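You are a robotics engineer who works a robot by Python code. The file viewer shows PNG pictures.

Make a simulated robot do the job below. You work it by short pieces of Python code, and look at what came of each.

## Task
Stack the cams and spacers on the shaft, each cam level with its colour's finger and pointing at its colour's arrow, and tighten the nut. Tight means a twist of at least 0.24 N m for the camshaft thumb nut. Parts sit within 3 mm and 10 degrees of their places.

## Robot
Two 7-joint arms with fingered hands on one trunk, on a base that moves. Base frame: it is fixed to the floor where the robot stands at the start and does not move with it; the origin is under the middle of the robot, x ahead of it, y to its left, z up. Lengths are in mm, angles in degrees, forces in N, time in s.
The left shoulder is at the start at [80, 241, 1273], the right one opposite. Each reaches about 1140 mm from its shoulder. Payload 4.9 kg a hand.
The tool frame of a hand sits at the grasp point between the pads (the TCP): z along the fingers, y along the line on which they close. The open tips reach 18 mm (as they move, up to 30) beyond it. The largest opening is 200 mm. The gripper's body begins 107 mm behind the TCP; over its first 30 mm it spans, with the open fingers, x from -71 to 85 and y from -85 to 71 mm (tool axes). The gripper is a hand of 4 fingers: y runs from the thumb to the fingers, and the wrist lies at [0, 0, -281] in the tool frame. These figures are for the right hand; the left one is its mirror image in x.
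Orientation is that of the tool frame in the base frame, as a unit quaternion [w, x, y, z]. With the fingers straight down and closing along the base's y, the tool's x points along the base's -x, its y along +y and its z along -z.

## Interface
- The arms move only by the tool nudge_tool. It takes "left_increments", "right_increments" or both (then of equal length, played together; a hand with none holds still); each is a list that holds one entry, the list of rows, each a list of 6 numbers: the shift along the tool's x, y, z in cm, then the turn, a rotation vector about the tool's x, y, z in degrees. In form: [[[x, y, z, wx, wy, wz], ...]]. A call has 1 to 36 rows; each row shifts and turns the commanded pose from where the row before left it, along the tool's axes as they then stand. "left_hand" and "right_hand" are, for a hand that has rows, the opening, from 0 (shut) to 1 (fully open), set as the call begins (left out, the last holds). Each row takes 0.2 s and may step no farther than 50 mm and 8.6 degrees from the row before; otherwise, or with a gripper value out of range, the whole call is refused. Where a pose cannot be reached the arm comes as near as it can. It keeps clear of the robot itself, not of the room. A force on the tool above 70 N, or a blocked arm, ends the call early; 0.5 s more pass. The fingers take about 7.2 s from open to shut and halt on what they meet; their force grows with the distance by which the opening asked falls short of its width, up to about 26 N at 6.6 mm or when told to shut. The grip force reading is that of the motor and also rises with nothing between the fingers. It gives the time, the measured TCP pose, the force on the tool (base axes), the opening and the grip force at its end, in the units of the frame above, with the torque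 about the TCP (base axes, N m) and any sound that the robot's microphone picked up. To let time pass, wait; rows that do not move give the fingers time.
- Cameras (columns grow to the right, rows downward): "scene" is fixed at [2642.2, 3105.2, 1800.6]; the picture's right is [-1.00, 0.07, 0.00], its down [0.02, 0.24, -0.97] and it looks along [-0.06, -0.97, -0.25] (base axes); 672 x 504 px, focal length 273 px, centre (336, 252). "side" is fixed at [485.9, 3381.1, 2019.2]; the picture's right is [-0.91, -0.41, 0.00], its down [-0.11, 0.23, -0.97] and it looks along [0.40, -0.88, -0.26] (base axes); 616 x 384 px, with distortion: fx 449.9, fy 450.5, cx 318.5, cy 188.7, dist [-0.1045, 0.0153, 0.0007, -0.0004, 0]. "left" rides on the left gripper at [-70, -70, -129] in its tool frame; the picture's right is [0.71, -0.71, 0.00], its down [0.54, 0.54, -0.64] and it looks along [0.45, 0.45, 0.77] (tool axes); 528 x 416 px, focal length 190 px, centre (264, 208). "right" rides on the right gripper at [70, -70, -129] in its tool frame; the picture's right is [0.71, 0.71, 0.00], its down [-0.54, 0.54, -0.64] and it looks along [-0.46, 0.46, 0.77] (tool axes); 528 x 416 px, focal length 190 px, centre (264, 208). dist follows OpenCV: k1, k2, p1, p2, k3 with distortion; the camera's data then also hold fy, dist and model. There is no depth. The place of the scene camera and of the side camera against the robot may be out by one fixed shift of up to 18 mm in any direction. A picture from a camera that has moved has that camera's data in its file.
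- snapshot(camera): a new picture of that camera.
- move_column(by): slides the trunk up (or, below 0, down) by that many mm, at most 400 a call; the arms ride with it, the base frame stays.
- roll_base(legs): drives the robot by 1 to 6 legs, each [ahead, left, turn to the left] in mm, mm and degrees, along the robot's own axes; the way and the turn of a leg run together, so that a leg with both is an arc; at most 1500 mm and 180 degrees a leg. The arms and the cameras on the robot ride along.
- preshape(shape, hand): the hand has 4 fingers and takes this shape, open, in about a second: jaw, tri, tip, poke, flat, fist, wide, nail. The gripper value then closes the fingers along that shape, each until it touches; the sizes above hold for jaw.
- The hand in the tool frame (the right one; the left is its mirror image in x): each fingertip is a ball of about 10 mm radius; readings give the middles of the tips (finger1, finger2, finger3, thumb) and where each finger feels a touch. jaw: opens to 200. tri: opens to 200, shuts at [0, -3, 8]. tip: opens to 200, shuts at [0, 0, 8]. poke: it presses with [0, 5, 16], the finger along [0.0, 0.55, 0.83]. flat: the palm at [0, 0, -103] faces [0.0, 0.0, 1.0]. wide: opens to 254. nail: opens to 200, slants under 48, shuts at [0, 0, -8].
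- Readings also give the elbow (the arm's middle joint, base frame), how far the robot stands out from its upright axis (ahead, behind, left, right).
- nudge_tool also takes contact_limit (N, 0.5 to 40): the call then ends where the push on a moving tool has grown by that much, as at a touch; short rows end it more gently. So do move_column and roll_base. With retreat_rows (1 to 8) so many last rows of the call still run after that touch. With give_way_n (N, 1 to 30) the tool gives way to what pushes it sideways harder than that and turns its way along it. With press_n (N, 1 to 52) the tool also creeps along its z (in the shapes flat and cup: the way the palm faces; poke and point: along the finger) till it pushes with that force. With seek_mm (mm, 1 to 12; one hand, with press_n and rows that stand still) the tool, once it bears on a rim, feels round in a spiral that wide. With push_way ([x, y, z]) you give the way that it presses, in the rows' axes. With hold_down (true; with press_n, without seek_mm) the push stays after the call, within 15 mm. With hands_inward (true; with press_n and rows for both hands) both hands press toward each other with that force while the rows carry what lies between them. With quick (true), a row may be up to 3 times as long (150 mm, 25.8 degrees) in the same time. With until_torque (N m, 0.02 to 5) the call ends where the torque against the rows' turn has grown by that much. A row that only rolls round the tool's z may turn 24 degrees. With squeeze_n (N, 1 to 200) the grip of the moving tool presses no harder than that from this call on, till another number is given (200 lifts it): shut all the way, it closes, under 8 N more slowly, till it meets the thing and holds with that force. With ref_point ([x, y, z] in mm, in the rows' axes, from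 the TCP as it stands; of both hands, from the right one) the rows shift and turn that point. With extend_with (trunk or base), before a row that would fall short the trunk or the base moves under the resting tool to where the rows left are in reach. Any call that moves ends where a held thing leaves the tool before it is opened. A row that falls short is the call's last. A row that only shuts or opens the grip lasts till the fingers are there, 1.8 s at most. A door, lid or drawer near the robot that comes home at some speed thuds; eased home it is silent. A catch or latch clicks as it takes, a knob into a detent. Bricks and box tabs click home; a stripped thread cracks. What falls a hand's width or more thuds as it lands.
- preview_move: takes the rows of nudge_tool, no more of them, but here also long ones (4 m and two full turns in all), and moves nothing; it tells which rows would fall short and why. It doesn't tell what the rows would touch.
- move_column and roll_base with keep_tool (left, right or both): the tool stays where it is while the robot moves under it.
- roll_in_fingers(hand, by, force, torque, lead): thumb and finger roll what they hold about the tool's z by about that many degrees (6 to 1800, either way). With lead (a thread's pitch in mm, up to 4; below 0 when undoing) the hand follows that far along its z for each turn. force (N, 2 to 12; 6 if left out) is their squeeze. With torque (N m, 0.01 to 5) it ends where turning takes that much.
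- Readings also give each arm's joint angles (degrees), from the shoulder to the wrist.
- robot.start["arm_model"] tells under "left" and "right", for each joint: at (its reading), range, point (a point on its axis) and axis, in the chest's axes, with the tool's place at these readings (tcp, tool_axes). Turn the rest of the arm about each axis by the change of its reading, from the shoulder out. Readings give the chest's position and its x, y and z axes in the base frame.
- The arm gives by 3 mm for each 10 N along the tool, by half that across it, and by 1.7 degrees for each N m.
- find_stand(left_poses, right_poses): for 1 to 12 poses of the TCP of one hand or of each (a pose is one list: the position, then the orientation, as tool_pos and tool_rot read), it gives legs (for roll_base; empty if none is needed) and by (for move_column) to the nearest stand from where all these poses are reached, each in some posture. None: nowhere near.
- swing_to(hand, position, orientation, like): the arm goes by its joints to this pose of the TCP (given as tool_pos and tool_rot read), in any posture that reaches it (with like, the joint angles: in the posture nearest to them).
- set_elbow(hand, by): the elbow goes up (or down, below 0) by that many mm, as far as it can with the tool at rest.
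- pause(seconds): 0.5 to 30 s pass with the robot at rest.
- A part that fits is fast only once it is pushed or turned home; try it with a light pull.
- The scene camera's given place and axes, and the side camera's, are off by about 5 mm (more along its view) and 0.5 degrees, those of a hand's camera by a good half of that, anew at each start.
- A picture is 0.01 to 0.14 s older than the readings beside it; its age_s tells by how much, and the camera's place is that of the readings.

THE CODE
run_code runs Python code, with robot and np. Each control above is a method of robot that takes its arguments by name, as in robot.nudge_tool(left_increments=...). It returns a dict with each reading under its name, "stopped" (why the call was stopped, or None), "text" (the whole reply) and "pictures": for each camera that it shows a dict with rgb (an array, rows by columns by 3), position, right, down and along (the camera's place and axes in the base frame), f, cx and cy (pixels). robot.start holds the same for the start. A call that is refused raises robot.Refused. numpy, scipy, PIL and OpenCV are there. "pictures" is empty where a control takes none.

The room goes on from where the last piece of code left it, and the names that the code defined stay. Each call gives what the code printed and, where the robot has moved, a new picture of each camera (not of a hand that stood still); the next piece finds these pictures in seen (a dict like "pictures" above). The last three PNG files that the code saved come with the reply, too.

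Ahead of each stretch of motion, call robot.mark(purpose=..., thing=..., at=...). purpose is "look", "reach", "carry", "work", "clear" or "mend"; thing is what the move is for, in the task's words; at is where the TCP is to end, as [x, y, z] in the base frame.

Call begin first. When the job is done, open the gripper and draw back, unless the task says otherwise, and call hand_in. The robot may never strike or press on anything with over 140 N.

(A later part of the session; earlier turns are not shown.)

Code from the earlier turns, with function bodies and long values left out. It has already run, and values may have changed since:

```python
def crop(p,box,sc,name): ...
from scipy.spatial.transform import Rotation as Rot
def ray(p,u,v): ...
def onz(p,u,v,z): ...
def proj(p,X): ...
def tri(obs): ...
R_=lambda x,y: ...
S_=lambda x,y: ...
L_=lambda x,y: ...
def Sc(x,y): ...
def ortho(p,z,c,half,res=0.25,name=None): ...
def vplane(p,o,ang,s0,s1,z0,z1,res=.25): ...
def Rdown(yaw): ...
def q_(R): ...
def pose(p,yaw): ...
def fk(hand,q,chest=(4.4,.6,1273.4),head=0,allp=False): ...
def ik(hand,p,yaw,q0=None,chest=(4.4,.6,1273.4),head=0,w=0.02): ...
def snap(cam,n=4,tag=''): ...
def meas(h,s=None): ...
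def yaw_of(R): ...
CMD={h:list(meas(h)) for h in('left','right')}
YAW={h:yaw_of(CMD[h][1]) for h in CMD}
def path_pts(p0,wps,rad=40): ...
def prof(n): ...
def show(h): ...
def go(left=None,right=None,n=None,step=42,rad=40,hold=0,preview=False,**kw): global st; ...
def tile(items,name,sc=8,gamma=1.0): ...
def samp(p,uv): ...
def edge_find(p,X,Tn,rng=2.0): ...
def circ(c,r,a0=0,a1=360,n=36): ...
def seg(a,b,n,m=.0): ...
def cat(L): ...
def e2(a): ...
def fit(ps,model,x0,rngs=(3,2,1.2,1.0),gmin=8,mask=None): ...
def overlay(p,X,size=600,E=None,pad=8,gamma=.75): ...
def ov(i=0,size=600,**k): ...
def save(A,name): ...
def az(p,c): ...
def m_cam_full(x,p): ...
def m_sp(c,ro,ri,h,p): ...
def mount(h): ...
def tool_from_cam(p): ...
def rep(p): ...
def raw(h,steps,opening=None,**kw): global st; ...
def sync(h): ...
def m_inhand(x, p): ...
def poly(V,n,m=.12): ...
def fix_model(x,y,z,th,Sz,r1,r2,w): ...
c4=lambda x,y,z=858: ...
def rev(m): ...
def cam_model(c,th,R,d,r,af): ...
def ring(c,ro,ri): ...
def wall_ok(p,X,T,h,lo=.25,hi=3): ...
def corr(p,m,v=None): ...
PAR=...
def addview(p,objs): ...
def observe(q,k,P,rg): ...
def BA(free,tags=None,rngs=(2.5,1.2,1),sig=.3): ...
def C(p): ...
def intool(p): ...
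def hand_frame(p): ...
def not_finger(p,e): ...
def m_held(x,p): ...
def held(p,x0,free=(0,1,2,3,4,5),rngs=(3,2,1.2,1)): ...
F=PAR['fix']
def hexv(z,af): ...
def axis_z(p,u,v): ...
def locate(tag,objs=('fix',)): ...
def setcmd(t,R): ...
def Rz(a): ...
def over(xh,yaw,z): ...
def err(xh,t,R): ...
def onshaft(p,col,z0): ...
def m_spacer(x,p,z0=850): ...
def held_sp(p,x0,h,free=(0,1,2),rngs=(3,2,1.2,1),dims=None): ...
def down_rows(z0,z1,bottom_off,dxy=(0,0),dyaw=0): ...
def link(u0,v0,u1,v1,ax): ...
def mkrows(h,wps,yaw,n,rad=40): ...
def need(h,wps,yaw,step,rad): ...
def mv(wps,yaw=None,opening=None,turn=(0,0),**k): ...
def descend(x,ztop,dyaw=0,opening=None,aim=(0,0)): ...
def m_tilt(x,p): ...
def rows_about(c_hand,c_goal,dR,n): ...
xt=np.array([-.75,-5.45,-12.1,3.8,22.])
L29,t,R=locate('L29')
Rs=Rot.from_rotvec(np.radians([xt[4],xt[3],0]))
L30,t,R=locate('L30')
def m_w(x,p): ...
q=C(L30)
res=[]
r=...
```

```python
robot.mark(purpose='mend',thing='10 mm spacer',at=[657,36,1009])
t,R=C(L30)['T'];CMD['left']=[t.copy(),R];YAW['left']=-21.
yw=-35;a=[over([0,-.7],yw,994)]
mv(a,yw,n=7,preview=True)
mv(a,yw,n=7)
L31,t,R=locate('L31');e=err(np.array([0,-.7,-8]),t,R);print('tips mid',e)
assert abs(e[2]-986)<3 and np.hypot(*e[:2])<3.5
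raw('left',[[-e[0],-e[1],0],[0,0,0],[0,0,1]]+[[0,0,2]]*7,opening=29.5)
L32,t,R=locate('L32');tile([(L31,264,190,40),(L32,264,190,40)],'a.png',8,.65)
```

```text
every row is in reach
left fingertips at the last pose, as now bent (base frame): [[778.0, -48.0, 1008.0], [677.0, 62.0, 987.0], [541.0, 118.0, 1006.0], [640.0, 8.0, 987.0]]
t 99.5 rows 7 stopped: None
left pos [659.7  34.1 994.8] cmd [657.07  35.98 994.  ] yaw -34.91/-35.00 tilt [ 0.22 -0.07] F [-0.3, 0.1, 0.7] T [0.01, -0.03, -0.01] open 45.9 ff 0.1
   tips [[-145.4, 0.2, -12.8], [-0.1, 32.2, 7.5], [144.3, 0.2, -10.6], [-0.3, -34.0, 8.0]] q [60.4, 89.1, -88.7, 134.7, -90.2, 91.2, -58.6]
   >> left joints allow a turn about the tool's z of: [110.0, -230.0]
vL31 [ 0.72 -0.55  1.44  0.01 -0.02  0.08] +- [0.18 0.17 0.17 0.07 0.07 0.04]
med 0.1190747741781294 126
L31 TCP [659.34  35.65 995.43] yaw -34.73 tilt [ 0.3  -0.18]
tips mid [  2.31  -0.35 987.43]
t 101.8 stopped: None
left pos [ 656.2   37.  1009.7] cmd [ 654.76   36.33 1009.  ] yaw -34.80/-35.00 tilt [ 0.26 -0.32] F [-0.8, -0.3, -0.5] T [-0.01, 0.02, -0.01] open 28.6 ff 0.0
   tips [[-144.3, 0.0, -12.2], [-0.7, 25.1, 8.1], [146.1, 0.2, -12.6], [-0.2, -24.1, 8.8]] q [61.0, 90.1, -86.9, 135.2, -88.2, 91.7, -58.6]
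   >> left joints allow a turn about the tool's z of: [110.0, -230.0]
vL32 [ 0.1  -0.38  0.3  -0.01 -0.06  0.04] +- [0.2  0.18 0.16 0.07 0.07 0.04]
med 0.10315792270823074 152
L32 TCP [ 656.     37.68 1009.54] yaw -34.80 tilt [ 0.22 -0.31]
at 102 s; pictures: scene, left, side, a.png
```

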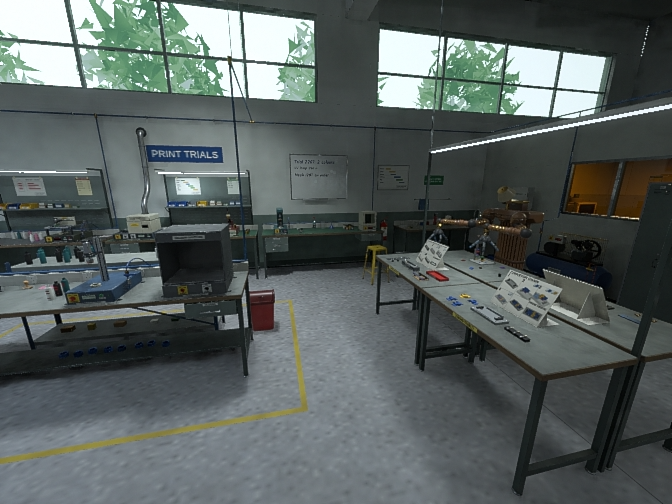

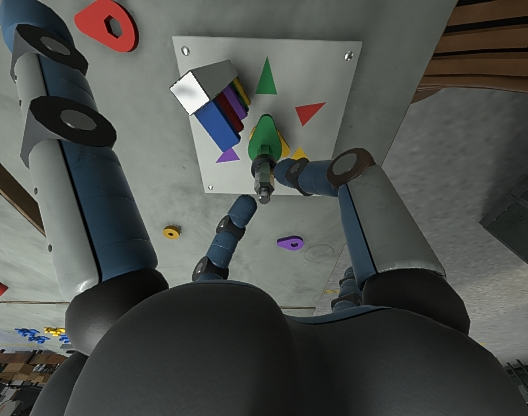

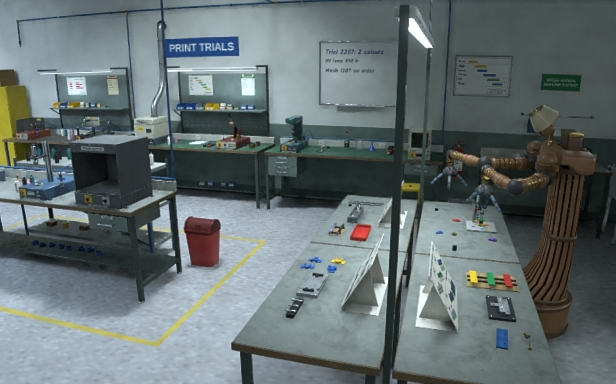

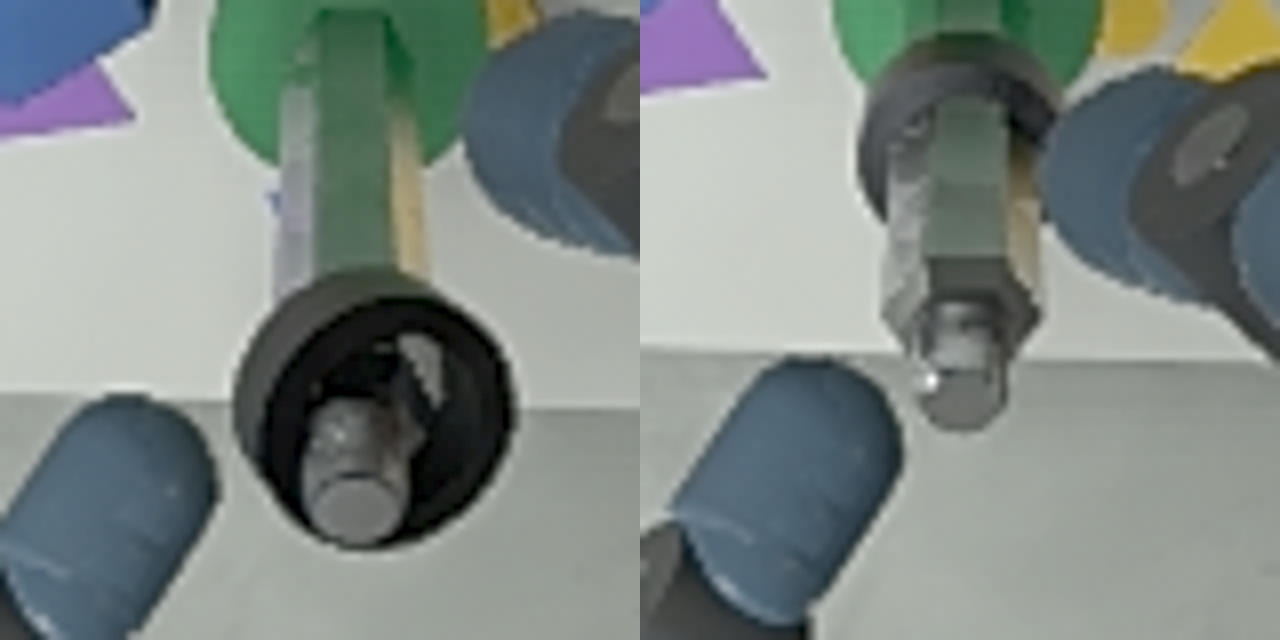

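```python
st=robot.pause(seconds=0.5);show('left')
L33,t,R=locate('L33');tile([(L33,264,160,50)],'a.png',8,.65)
q=C(L33)
for z0 in (928,945,962):
    print(fit(q,lambda x,p:cat([circ([F[0],F[1],x[0]],14,az(p,F)-100,az(p,F)+100,20),circ([F[0],F[1],x[0]-10],14,az(p,F)-50,az(p,F)+50,10)]),[z0],rngs=(2,1.2,1),gmin=4))
```

```text
left pos [ 656.1   36.9 1009.5] cmd [ 654.76   36.33 1009.  ] yaw -34.80/-35.00 tilt [ 0.26 -0.32] F [-0.7, -0.5, -0.9] T [0.0, 0.06, 0.0] open 28.6 ff 0.1
   tips [[-146.0, 0.1, -12.4], [-0.7, 25.1, 8.1], [146.1, 0.2, -12.6], [-0.2, -24.1, 8.8]] q [61.0, 90.1, -86.9, 135.1, -88.1, 91.7, -58.6]
   >> left_mean force: [-0.02, 0.06, 0.23]
   >> right_mean force: [-0.02, -0.25, -0.44]
vL33 [-0.05 -0.37  0.25  0.02 -0.03  0.05] +- [0.2  0.18 0.16 0.07 0.07 0.04]
med 0.10168587577109978 151
L33 TCP [ 655.86   37.57 1009.28] yaw -34.79 tilt [ 0.16 -0.29]
(array([926.57]), 0.25, 28)
(array([947.93]), 0.394, 17)
(array([960.18]), 0.506, 15)
at 102 s; pictures: scene, side, a.png
```

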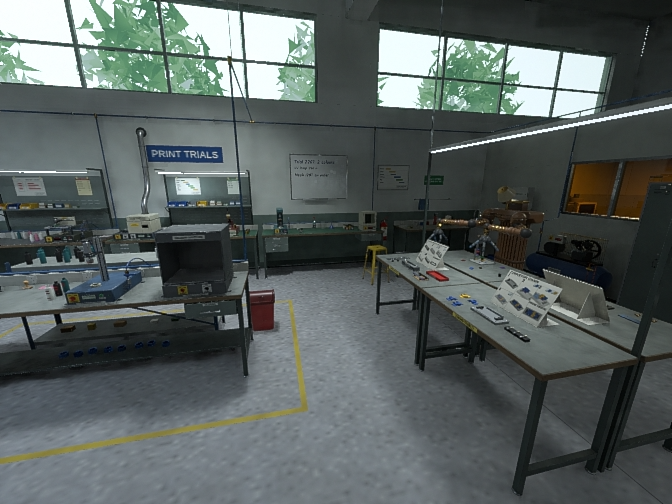

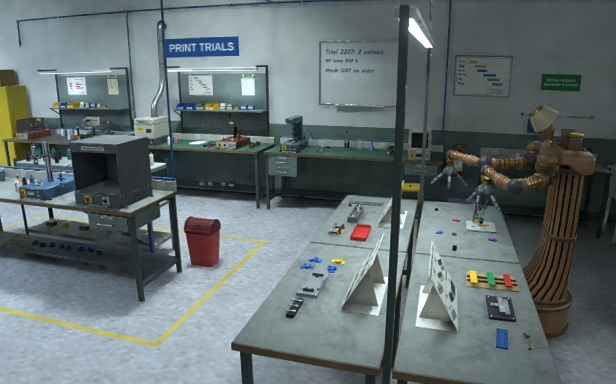

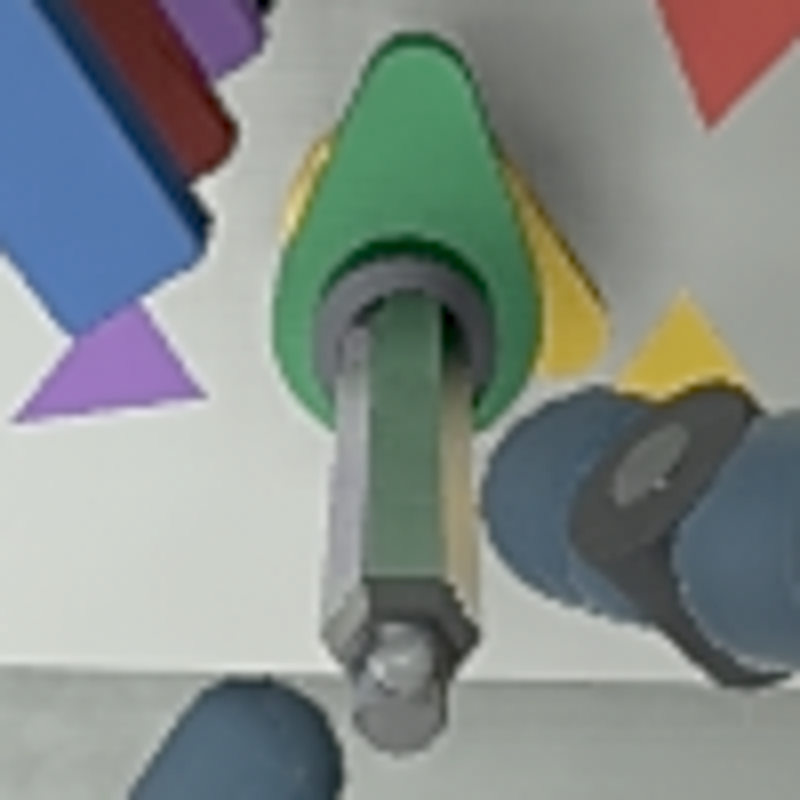

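```python
robot.mark(purpose='reach',thing='purple cam',at=[546,269,868])
p0=CMD['left'][0];g=PAR['purple'];a=[[p0[0],p0[1],1062],[585,185,1062],[g[0],g[1],980],[g[0],g[1],900]]
mv(a,-24.1,60,turn=(30,40),rad=45,preview=True)
mv(a,-24.1,60,turn=(30,40),rad=45)
L34=snap('left',tag='L34');rep(L34)
t,R=C(L34)['T'];x=held(L34,[0,0,860-t[2],31,0,0],free=(0,1,3));x2=held(L34,x,free=(0,1,2,3));save([ov(pad=15)],'a.png')
```

```text
every row is in reach
left fingertips at the last pose, as now bent (base frame): [[681.0, 208.0, 914.0], [558.0, 291.0, 891.0], [414.0, 328.0, 913.0], [538.0, 246.0, 892.0]]
t 105.4 rows 13 stopped: None
left pos [548.5 269.  899.6] cmd [545.66 268.75 900.  ] yaw -24.24/-24.10 tilt [ 0.09 -0.14] F [0.5, -0.1, 0.6] T [-0.01, -0.02, 0.02] open 60.3 ff 0.0
   tips [[-146.0, 0.1, -12.4], [0.4, 39.8, 7.7], [146.1, 0.2, -12.6], [0.3, -38.7, 8.2]] q [98.5, 79.7, -98.8, 134.0, -103.8, 90.5, -86.2]
   >> left joints allow a turn about the tool's z of: [90.0, -260.0]
L34 camTCP [548.5  270.3  899.42] yaw -24.40 tilt [0.21 0.03] | -cmd [ 2.84  1.55 -0.58] | -read [-0.    1.3  -0.18]
L34 held [ -0.31  -2.45 -39.42  30.86   0.     0.  ] 0.106 121
L34 held [ -0.27  -2.49 -39.28  30.85   0.     0.  ] 0.113 121
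at 105 s; pictures: scene, left, side, a.png
```

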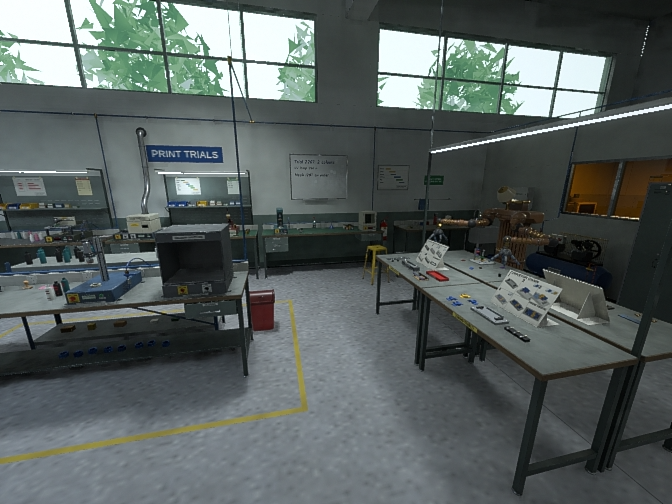

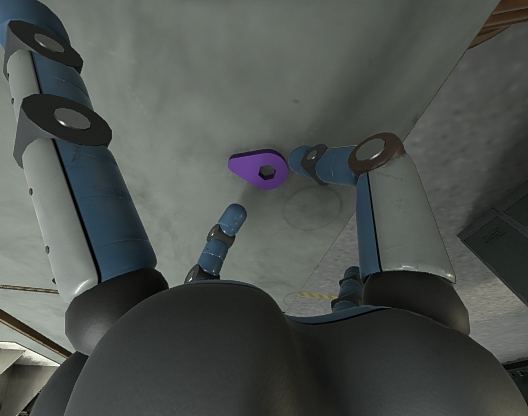

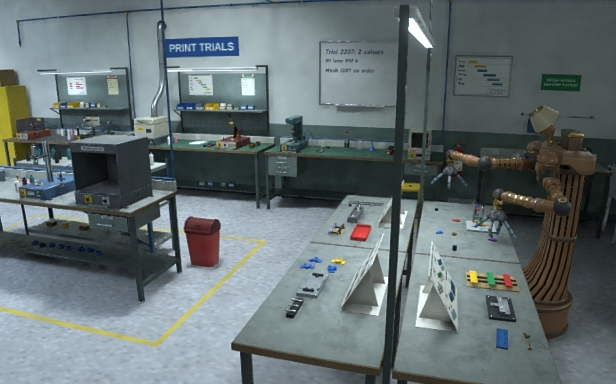

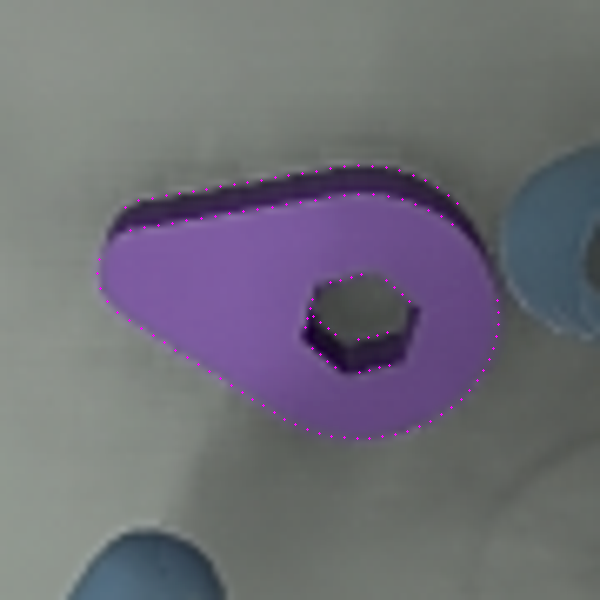

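```python
descend(x,-7.8,opening=54,aim=(0,-1.2))
raw('left',[[0,0,0]]*6,opening=28,squeeze_n=7)
L35=snap('left',tag='L35');rep(L35);x=held(L35,[0,-1.2,-8,31,0,0]);save([ov(pad=15)],'a.png')
```

```text
t 108.2 stopped: stopped in row 9 (left hand): the force on the tool changed by as much as was asked; the commanded pose now lies on the row's line, as far along as the tool got
left pos [546.5 267.7 869.3] cmd [545.62 266.61 869.47] yaw -24.24/-24.37 tilt [ 0.09 -0.14] F [-0.2, 0.8, 0.1] T [-0.03, -0.03, 0.0] open 54.8 ff 0.0
   tips [[-142.9, -0.1, -11.3], [0.0, 37.1, 8.4], [145.5, -0.6, -13.8], [0.1, -36.8, 8.1]] q [98.7, 78.2, -102.8, 133.2, -107.6, 88.6, -86.4]
   >> left joints allow a turn about the tool's z of: [90.0, -270.0]
   >> stopped in row 9 (left hand): the force on the tool changed by as much as was asked; the commanded pose now lies on the row's line, as far along as the tool got
t 110.1 stopped: None
left pos [546.5 267.7 869.2] cmd [545.62 266.61 869.47] yaw -24.24/-24.37 tilt [ 0.22 -0.05] F [-1.1, 0.3, -0.1] T [0.01, 0.02, 0.0] open 38.9 ff 7.0
   tips [[-116.7, -0.5, 5.4], [-0.7, 28.7, 7.7], [118.9, -0.1, 4.8], [0.5, -28.0, 7.7]] q [98.7, 78.2, -102.8, 133.2, -107.6, 88.6, -86.4]
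   >> left_mean force: [0.14, 0.0, 0.43]
   >> left_touch: [-, [-0.8, 21.0, 9.4], -, [0.1, -20.8, 9.1]]
   >> right_mean force: [-0.13, 0.01, -0.21]
   >> left joints allow a turn about the tool's z of: [90.0, -270.0]
L35 camTCP [545.63 266.62 869.38] yaw -24.37 tilt [ 0.25 -0.04] | -cmd [ 0.01  0.01 -0.09] | -read [-0.87 -1.08  0.18]
L35 held [ 0.31 -1.37 -9.07 30.93  1.12  0.53] 0.11 107
at 110 s; pictures: scene, left, side, a.png
```

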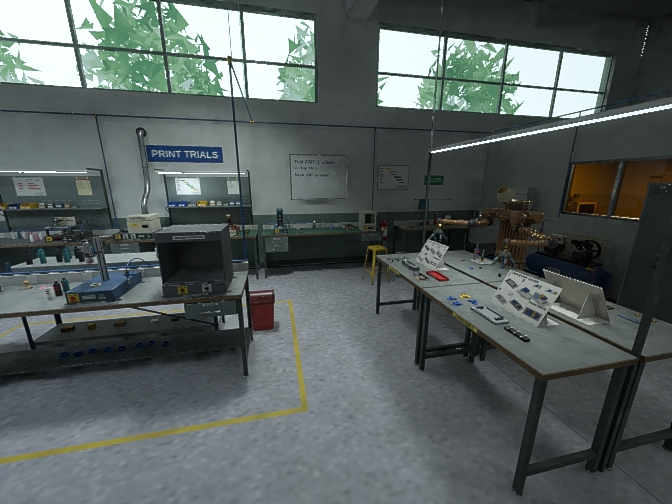

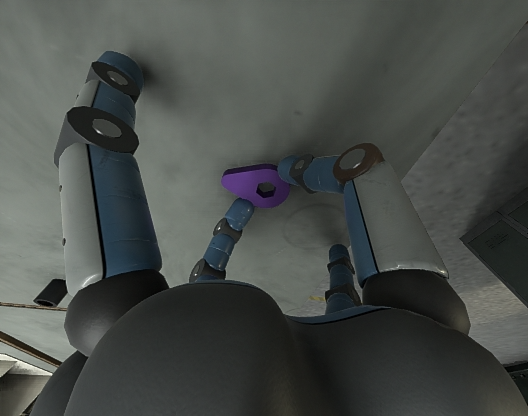

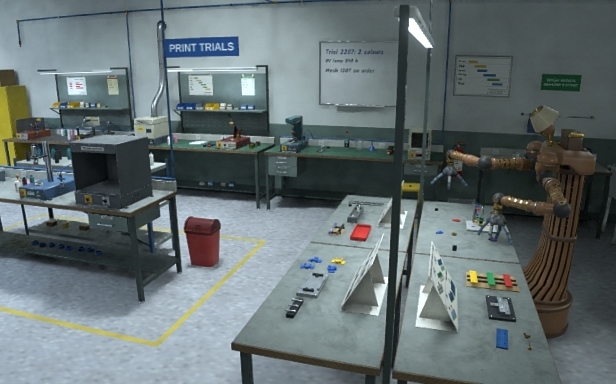

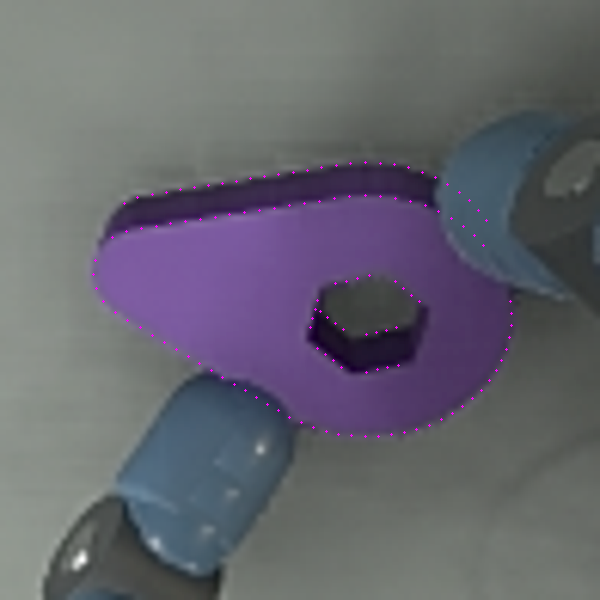

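```python
robot.mark(purpose='carry',thing='purple cam',at=[656,37,948])
p0=CMD['left'][0];yw=F[3]+30-x[3]
mv([[p0[0],p0[1],1064],over(x,yw,1064),over(x,yw,1040)],yw,turn=(40,20),rad=90,step=40)
L36,t,R=locate('L36');x=held(L36,x);print('err',err(x,t,R),'nose',yaw_of(R)+x[3],F[3]+30);save([ov(pad=25)],'a.png')
```

```text
t 113.6 rows 15 stopped: None
left pos [ 659.1   36.8 1037.9] cmd [ 656.18   36.72 1040.  ] yaw 8.15/7.78 tilt [-0.12  0.11] F [0.3, 0.5, 0.5] T [0.03, 0.0, -0.01] open 38.9 ff 7.1
   tips [[-116.1, -0.1, 5.9], [0.0, 28.8, 8.5], [119.2, -0.5, 6.7], [0.5, -28.0, 7.7]] q [60.5, 94.9, -84.6, 134.0, -83.0, 90.6, -16.1]
   >> left_touch: [-, [-1.4, 21.8, 9.0], -, [-0.6, -20.6, 8.9]]
   >> left joints allow a turn about the tool's z of: [150.0, -190.0]
vL36 [-0.95  0.41  0.3   0.05  0.05  0.03] +- [0.23 0.23 0.18 0.07 0.07 0.04]
med 0.1035119459197253 144
L36 TCP [ 657.68   36.78 1039.  ] yaw 8.18 tilt [-0.16  0.2 ]
L36 held [ 0.15 -1.23 -9.4  30.69  1.62  0.6 ] 0.121 108
err [   1.31    0.22 1029.59] nose 38.87080644413362 38.70600168644681
at 114 s; pictures: scene, left, side, a.png
```

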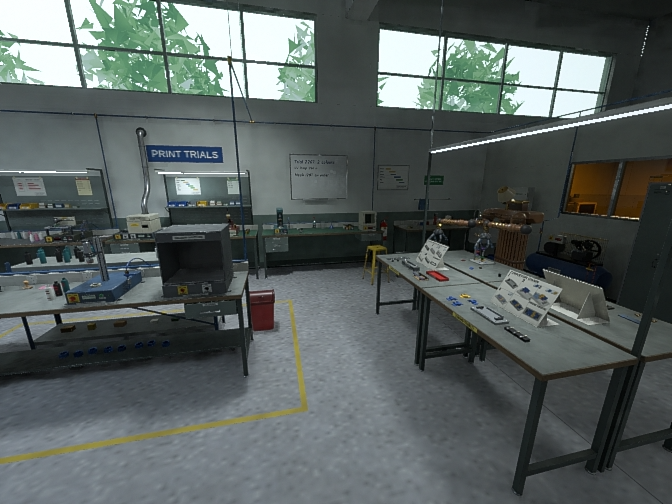

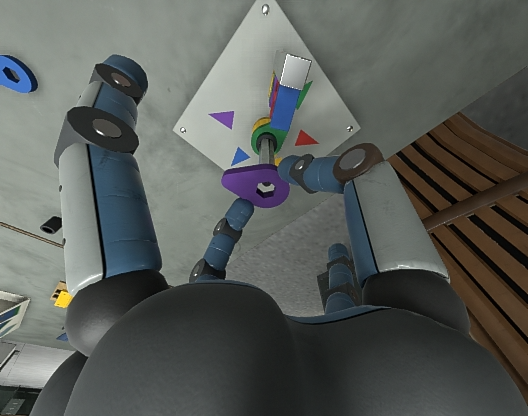

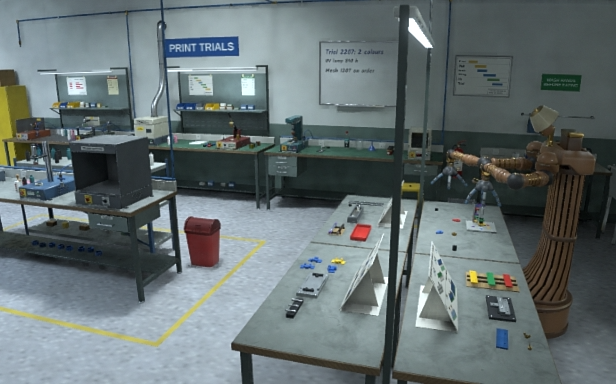

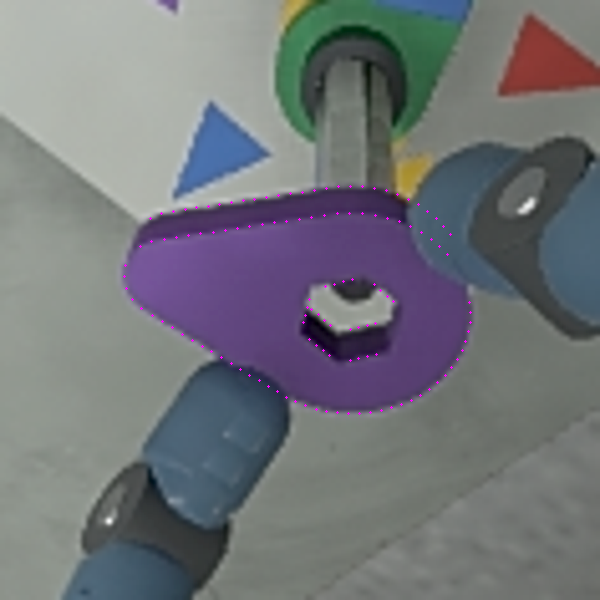

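```python
raw('left',down_rows(t[2],948,x[2]-10,(-1.1,-.2),-.15),contact_limit=5)
L37,t,R=locate('L37')
crop(L37,(80,0,450,330),3,'a.png')
```

```text
t 118.3 stopped: None
left pos [657.4  36.4 950.1] cmd [655.08  36.52 949.  ] yaw 8.15/7.63 tilt [0. 0.] F [2.1, -0.6, 1.7] T [-0.04, -0.02, -0.03] open 39.0 ff 7.2
   tips [[-116.1, -0.1, 5.9], [0.0, 28.8, 8.5], [115.8, 0.9, 6.4], [-0.2, -28.6, 7.6]] q [60.5, 89.4, -95.9, 134.5, -94.9, 86.2, -15.7]
   >> left_touch: [-, [-0.9, 20.7, 8.6], -, [-0.2, -21.7, 9.9]]
   >> left joints allow a turn about the tool's z of: [150.0, -190.0]
vL37 [-0.33 -0.72  0.77  0.01  0.05  0.  ] +- [0.13 0.14 0.13 0.07 0.06 0.04]
med 0.10966137474044345 93
L37 TCP [655.7   37.66 949.71] yaw 8.07 tilt [-0.15  0.11]
at 118 s; pictures: scene, left, side, a.png
```

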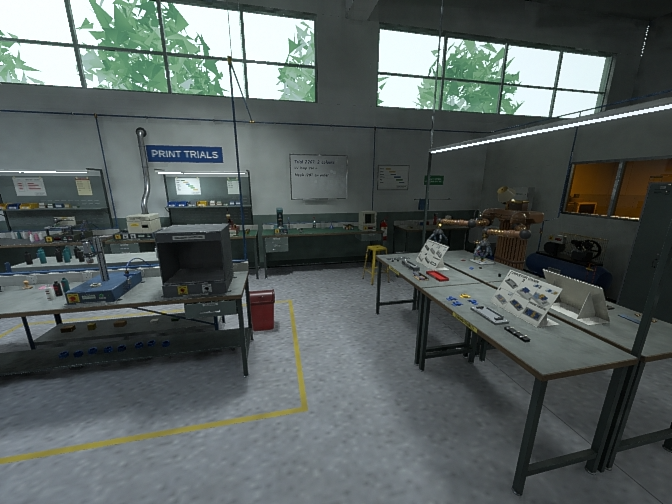

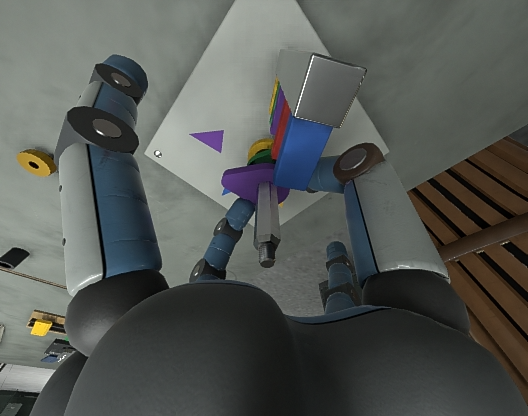

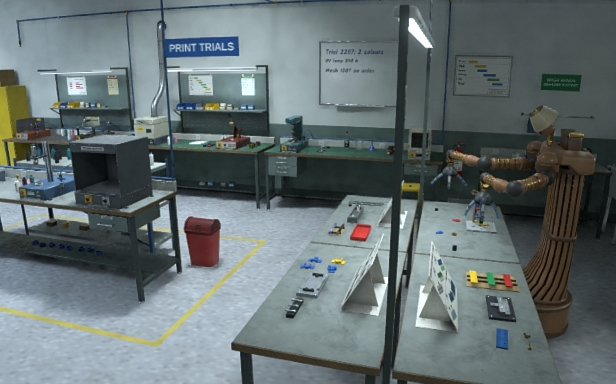

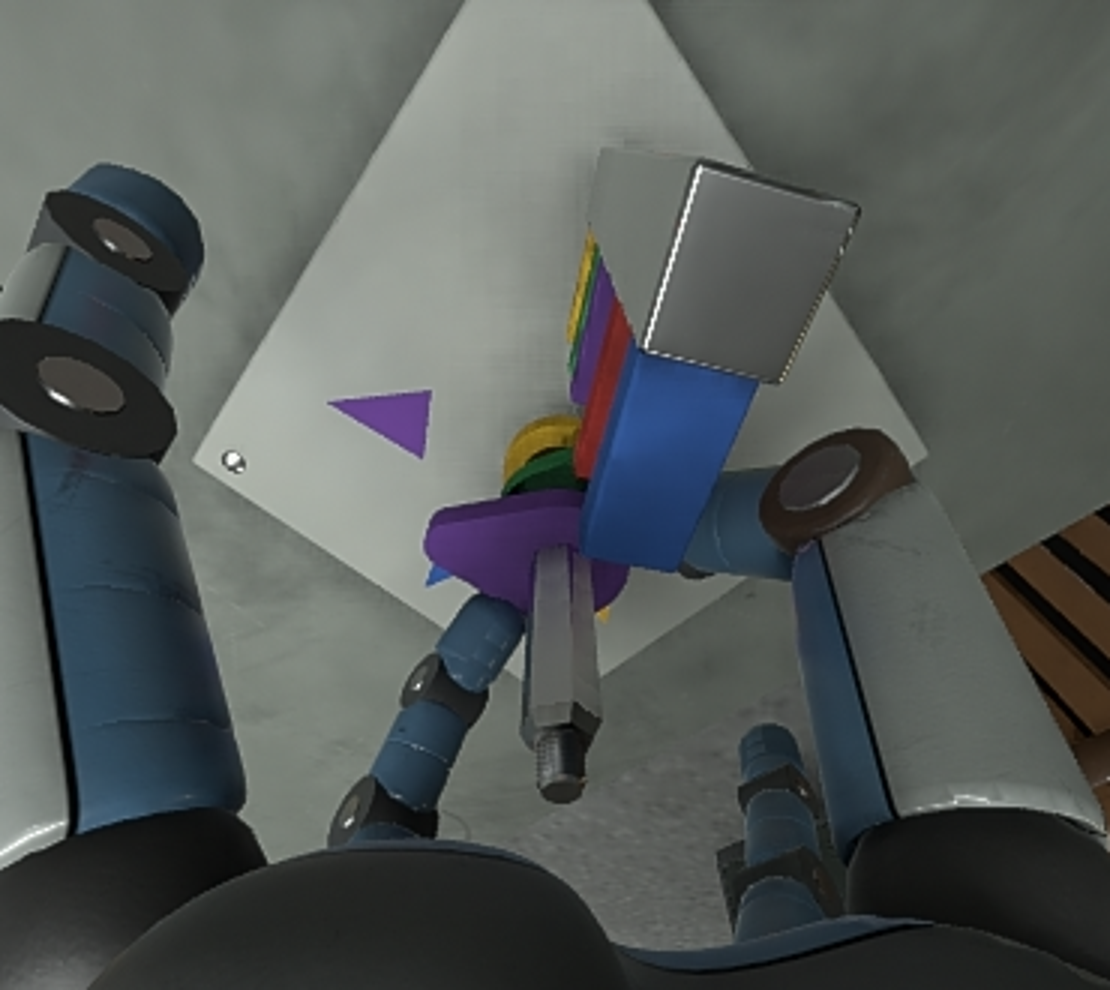

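```python
robot.mark(purpose='clear',thing='purple cam',at=[656,37,1060])
raw('left',[[.4,0,-1],[0,0,0],[0,0,0]],opening=51)
L38,t,R=locate('L38');x=held(L38,[.6,-1.7,-11,31,0,0]);print('purple top',err(x,t,R),'nose',yaw_of(R)+x[3])
robot.mark(purpose='reach',thing='31 mm spacer',at=[779,552,881])
p0=CMD['left'][0];g=PAR['spD']
mv([[p0[0],p0[1],1068],[725,330,1055],[g[0],g[1],975],[g[0],g[1],920]],7.6,50,rad=50,step=44)
L39=snap('left',tag='L39');rep(L39)
t,R=C(L39)['T'];x=held_sp(L39,[0,0,881-t[2],0,0,0],31,free=(0,1));x2=held_sp(L39,x,31);save([ov(pad=15)],'a.png')
print(fit(C(L39),m_spacer,[*(t+Rz(7.6).apply(x[:3]))[:2],31],rngs=(2,1.2,1),gmin=3))
```

```text
t 119.3 stopped: None
left pos [656.3  38.5 948.6] cmd [655.48  36.52 948.  ] yaw 8.15/7.63 tilt [-0.12  0.11] F [-1.1, -0.1, 0.7] T [0.03, 0.0, 0.0] open 49.3 ff 0.1
   tips [[-126.9, 0.2, 0.0], [0.4, 33.8, 8.4], [128.0, 0.4, 1.0], [-0.4, -34.8, 7.9]] q [60.5, 89.3, -96.1, 134.5, -95.0, 86.2, -15.7]
   >> left_mean force: [0.22, -0.09, 0.37]
   >> right_mean force: [0.05, -0.07, -0.2]
   >> left joints allow a turn about the tool's z of: [150.0, -190.0]
vL38 [-0.55 -1.49 -0.75 -0.01  0.02  0.02] +- [0.13 0.14 0.13 0.07 0.07 0.04]
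med 0.1058544508326538 93
L38 TCP [655.24  37.94 947.54] yaw 8.08 tilt [-0.15  0.2 ]
L38 held [ 1.01 -2.09 -9.97 31.36  1.21 -0.7 ] 0.121 80
purple top [ -0.16   0.64 937.56] nose 39.43730006958896
t 124.3 rows 19 stopped: None
left pos [778.5 553.3 919.2] cmd [778.72 552.79 920.  ] yaw 8.02/7.60 tilt [ 0.01 -0.11] F [-0.4, 0.5, -0.6] T [-0.01, -0.03, -0.03] open 50.0 ff 0.0
   tips [[-145.9, 0.4, -12.7], [0.4, 35.6, 7.9], [146.7, 0.0, -14.1], [-0.4, -34.8, 7.9]] q [69.8, 85.4, -92.2, 65.1, -93.3, 85.9, -94.5]
   >> left joints allow a turn about the tool's z of: [70.0, -270.0]
L39 camTCP [776.6 554.4 918.7] yaw 7.98 tilt [-0.02 -0.12] | -cmd [-2.11  1.61 -1.3 ] | -read [-1.9  1.1 -0.5]
L39 held [  1.13  -0.79 -37.7    0.     0.     0.  ] 0.103 68
L39 held [  0.8   -0.45 -38.64   0.     0.     0.  ] 0.102 68
(array([777.72, 553.76,  30.51]), 0.103, 76)
at 124 s; pictures: scene, left, side, a.png
```

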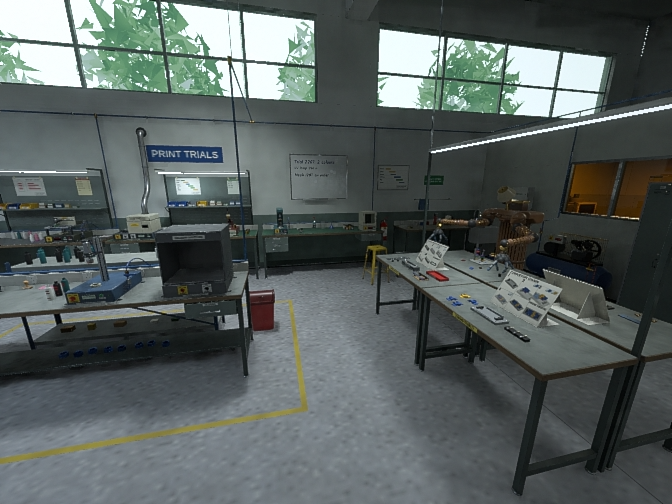

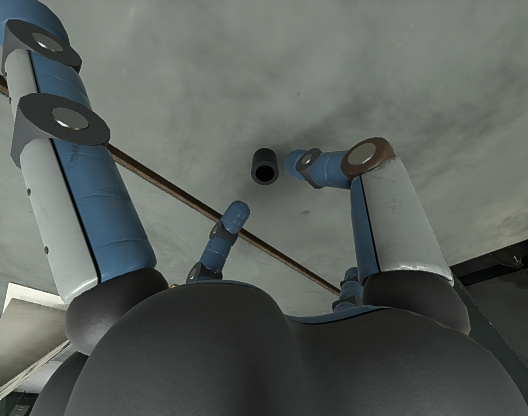

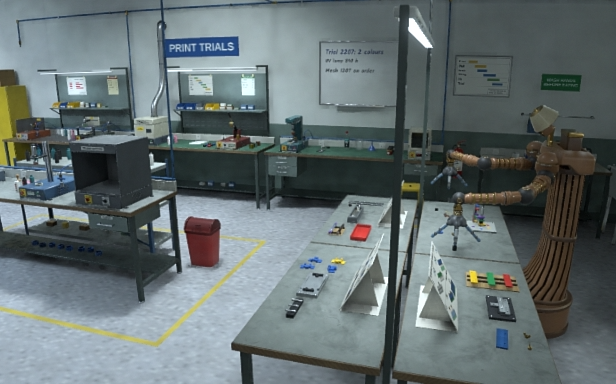

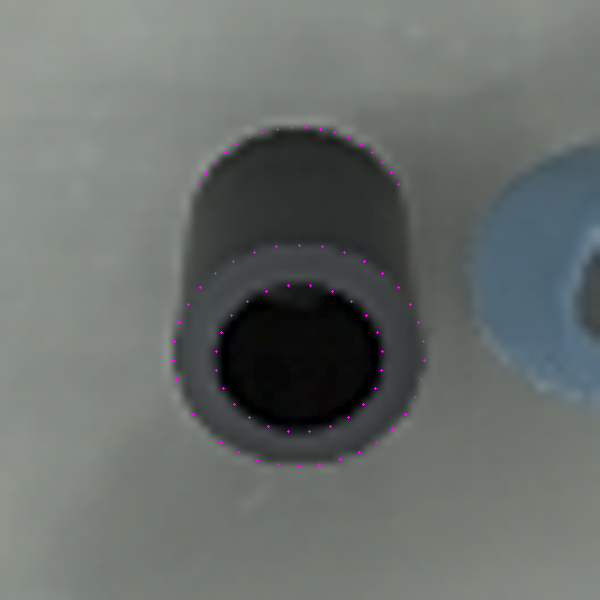

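```python
d=Rz(8).apply([1.0,-.6+1.0,0]);mv([CMD['left'][0]+d+[0,0,-39.5]],None,42,step=12)
raw('left',[[0,0,0]]*4,opening=16,squeeze_n=8)
L40=snap('left',tag='L40');rep(L40);x=held_sp(L40,[0,-1,881-C(L40)['T'][0][2],0,0,0],31);x=held_sp(L40,x,31,free=(0,1,2,4,5));A=[ov(size=450,pad=15)];xg=x
assert 21<st['left_opening']<30 and st['left_finger_force']>5
robot.mark(purpose='carry',thing='31 mm spacer',at=[657,36,969])
p0=CMD['left'][0];yw=7.6
mv([[p0[0],p0[1],970],[720,300,1072],over(x,yw,1072),over(x,yw,1052)],yw,rad=70)
L41,t,R=locate('L41');x=held_sp(L41,x,31,free=(0,1,2,4,5));A.append(ov(size=450,pad=15));save(A,'a.png')
def bottom(x,h): return x[:3]+Rot.from_rotvec(np.radians([x[5],x[4],0])).apply([0,0,-h])
print('err top',err(x,t,R),'bottom',err(bottom(x,31),t,R),'| as gripped',err(xg,t,R),err(bottom(xg,31),t,R))
```

```text
t 126.0 rows 6 stopped: None
left pos [779.1 554.  879.6] cmd [779.65 553.33 880.5 ] yaw 8.02/7.60 tilt [-0.11 -0.12] F [0.1, -0.3, -0.1] T [0.03, -0.02, -0.02] open 42.0 ff 0.0
   tips [[-145.2, -0.9, -13.1], [0.0, 29.0, 7.8], [145.9, 0.5, -12.9], [0.4, -30.2, 8.4]] q [69.2, 82.4, -92.7, 63.4, -95.7, 84.0, -95.3]
   >> left joints allow a turn about the tool's z of: [70.0, -270.0]
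t 127.6 stopped: None
left pos [779.1 554.3 879.5] cmd [779.65 553.33 880.5 ] yaw 7.91/7.60 tilt [ 0.01 -0.11] F [-0.4, -0.6, -0.3] T [0.01, -0.01, 0.02] open 26.7 ff 8.3
   tips [[-118.6, 0.4, 3.5], [-0.1, 22.6, 8.1], [119.2, -0.1, 4.4], [0.5, -20.7, 7.4]] q [69.2, 82.4, -92.7, 63.4, -95.7, 83.9, -95.4]
   >> left_mean force: [0.09, -0.01, -0.13]
   >> left_touch: [-, [0.6, 13.6, 7.3], -, [0.9, -14.1, 7.1]]
   >> right_mean force: [-0.13, -0.07, 0.04]
   >> left joints allow a turn about the tool's z of: [70.0, -270.0]
L40 camTCP [778.23 555.36 878.66] yaw 7.95 tilt [-0.02 -0.07] | -cmd [-1.42  2.04 -1.84] | -read [-0.87  1.06 -0.84]
L40 held [ 0.33 -0.91  2.5   0.    0.    0.  ] 0.106 50
L40 held [ 0.55 -1.1   2.75  0.    0.45  0.1 ] 0.096 50
t 131.6 rows 18 stopped: None
left pos [ 657.7   37.  1053.5] cmd [ 655.98   36.42 1052.  ] yaw 8.02/7.60 tilt [0. 0.] F [0.0, 0.4, -0.8] T [0.0, 0.0, 0.01] open 26.7 ff 7.8
   tips [[-116.7, 0.4, 5.8], [-0.9, 21.7, 7.0], [115.4, -0.5, 6.3], [0.5, -20.7, 7.4]] q [60.8, 95.6, -84.0, 134.2, -82.0, 90.4, -16.3]
   >> left_touch: [-, [-0.1, 13.6, 6.7], -, [0.8, -12.7, 7.1]]
   >> left joints allow a turn about the tool's z of: [150.0, -190.0]
vL41 [-0.24 -0.5  -0.57  0.02  0.01 -0.07] +- [0.25 0.25 0.19 0.07 0.07 0.04]
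med 0.11384361476981981 152
L41 TCP [ 655.89   37.05 1052.82] yaw 8.02 tilt [-0.1   0.08]
L41 held [ 0.43 -0.62  2.28  0.    0.26 -0.28] 0.109 52
err top [  -0.26    1.09 1055.1 ] bottom [  -0.43    0.96 1024.11] | as gripped [  -0.08    0.64 1055.57] [  -0.39    0.7  1024.57]
at 132 s; pictures: scene, left, side, a.png
```

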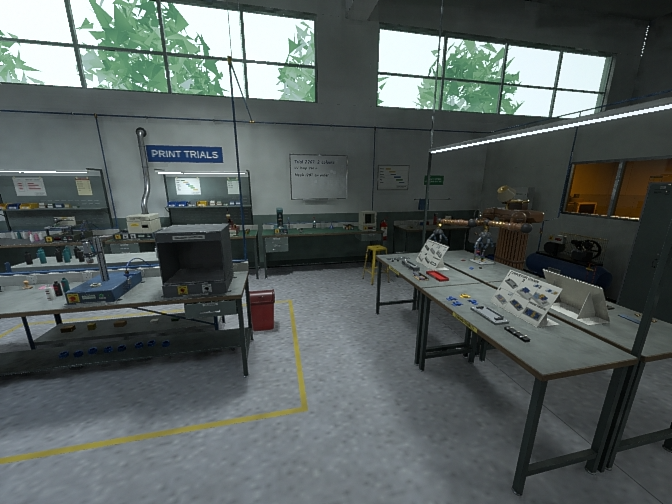

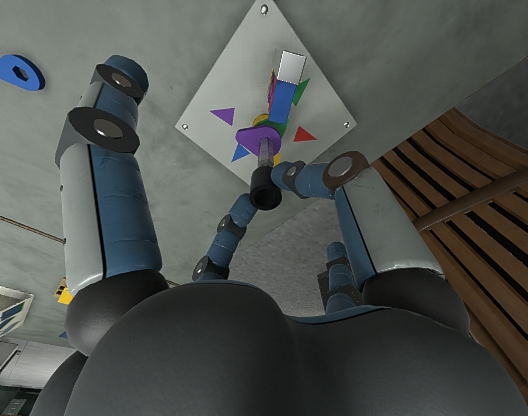

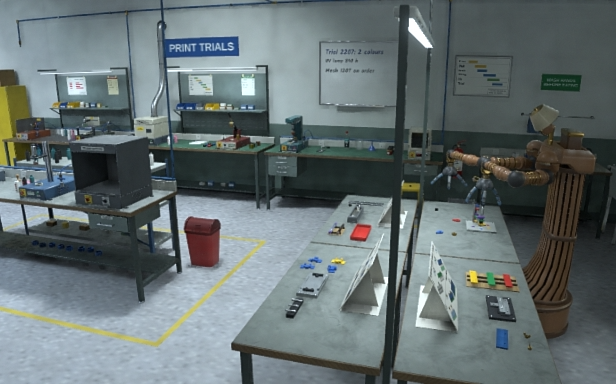

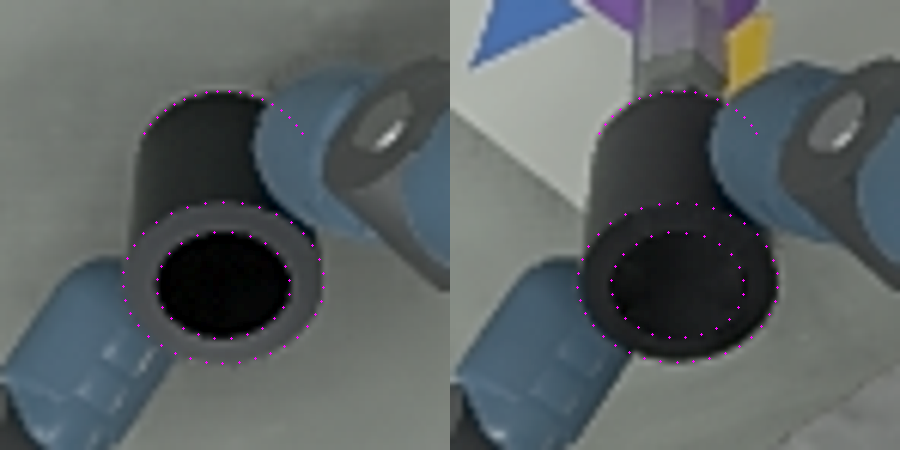

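```python
raw('left',down_rows(t[2],967,x[2]-31,(.5,-.6)),contact_limit=5)
L42,t,R=locate('L42');print('top',err(x,t,R))
crop(L42,(80,0,450,330),3,'a.png')
```

```text
t 136.6 stopped: None
left pos [658.9  35.7 968.3] cmd [656.48  35.82 966.18] yaw 7.91/7.60 tilt [ 0.01 -0.11] F [0.9, -0.1, 1.7] T [0.03, -0.02, 0.02] open 26.7 ff 8.3
   tips [[-116.7, 0.4, 5.8], [-0.3, 21.1, 7.1], [115.4, -0.5, 6.3], [0.5, -20.7, 7.4]] q [60.3, 90.3, -94.9, 134.4, -93.5, 86.2, -15.9]
   >> left_touch: [-, [1.1, 14.4, 6.2], -, [1.0, -13.1, 6.1]]
   >> left joints allow a turn about the tool's z of: [150.0, -190.0]
vL42 [ 0.1  -1.48  0.15  0.02  0.01  0.02] +- [0.15 0.15 0.15 0.07 0.07 0.04]
med 0.11570497998439142 103
L42 TCP [657.19  36.42 966.71] yaw 7.94 tilt [-0.06 -0.09]
top [  1.03   0.47 968.99]
at 137 s; pictures: scene, left, side, a.png
```

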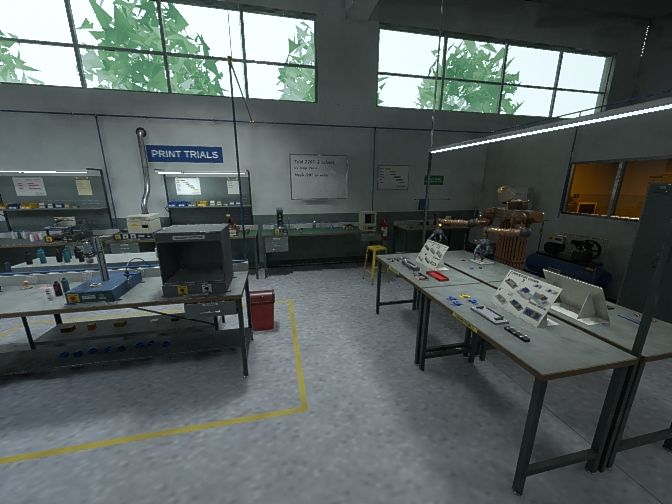

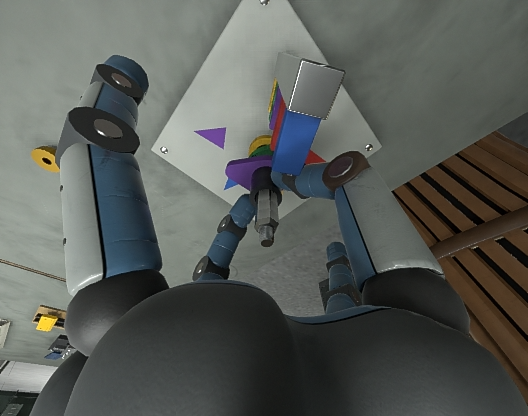

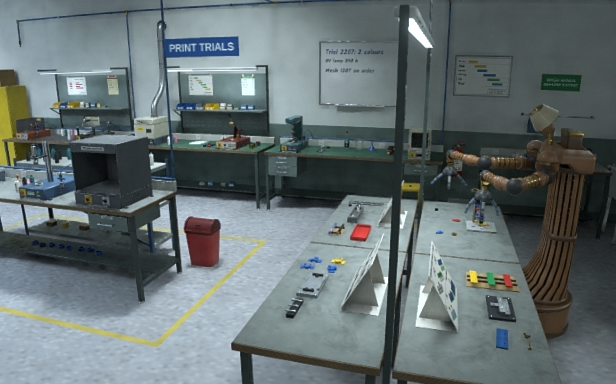

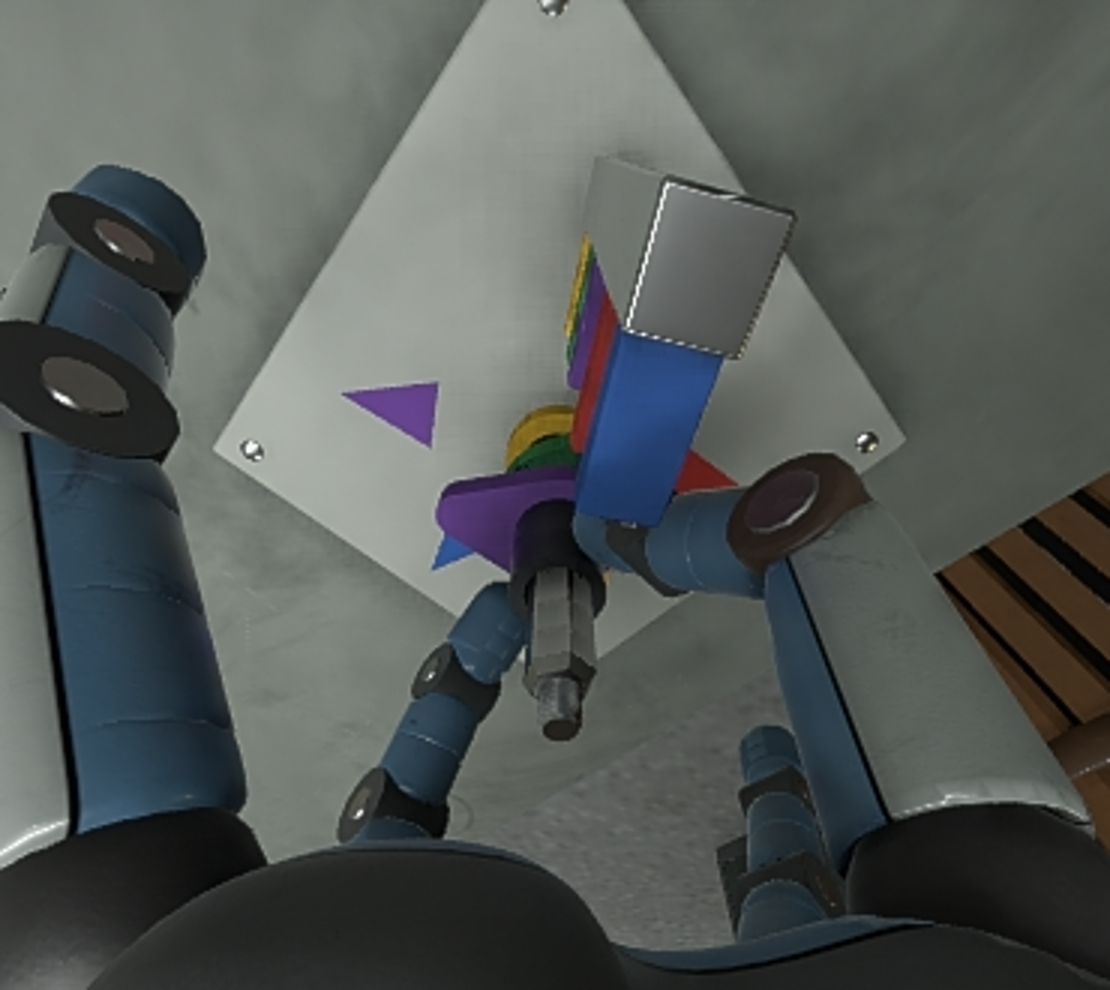

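```python
robot.mark(purpose='clear',thing='31 mm spacer',at=[657,36,1060])
raw('left',[[0,0,0]]*3,opening=42)
robot.mark(purpose='reach',thing='red cam',at=[837,-47,869])
p0=CMD['left'][0];g=PAR['red']
mv([[p0[0],p0[1],1068],[g[0],g[1],1068],[g[0],g[1],910]],37.1,60,turn=(75,150),rad=45)
L43=snap('left',tag='L43');rep(L43)
t,R=C(L43)['T'];x=held(L43,[0,0,860-t[2],-31,0,0],free=(0,1,3));x2=held(L43,x,free=(0,1,2,3));save([ov(pad=15)],'a.png')
```

```text
t 138.3 stopped: None
left pos [658.7  35.8 967.9] cmd [656.48  35.82 966.18] yaw 7.91/7.60 tilt [ 0.01 -0.11] F [-0.3, 0.1, -0.1] T [0.02, -0.01, -0.03] open 42.5 ff 0.1
   tips [[-145.0, 0.4, -13.3], [-0.2, 30.9, 8.1], [146.5, -0.2, -13.7], [0.4, -30.4, 8.3]] q [60.3, 90.3, -94.9, 134.4, -93.5, 86.2, -15.9]
   >> left_mean force: [0.14, -0.2, 0.43]
   >> right_mean force: [0.05, 0.05, -0.2]
   >> left joints allow a turn about the tool's z of: [150.0, -190.0]
t 141.5 rows 14 stopped: None
left pos [838.5 -46.5 909.4] cmd [837.1 -47.3 910. ] yaw 37.45/37.10 tilt [0.03 0.25] F [0.8, 0.5, -0.7] T [0.0, 0.0, 0.0] open 60.0 ff 0.0
   tips [[-145.5, -0.8, -12.9], [0.2, 39.3, 8.3], [146.5, -0.2, -13.7], [0.1, -38.9, 8.1]] q [37.0, 88.3, -99.5, 104.1, -94.4, 81.2, 7.0]
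   >> left joints allow a turn about the tool's z of: [170.0, -170.0]
L43 camTCP [838.79 -46.47 908.29] yaw 37.34 tilt [-0.04  0.12] | -cmd [ 1.69  0.83 -1.71] | -read [ 0.29  0.03 -1.11]
L43 held [  0.73  -2.02 -48.29 -31.4    0.     0.  ] 0.103 86
L43 held [  0.42  -1.69 -49.15 -31.27   0.     0.  ] 0.113 86
at 142 s; pictures: scene, left, side, a.png
```

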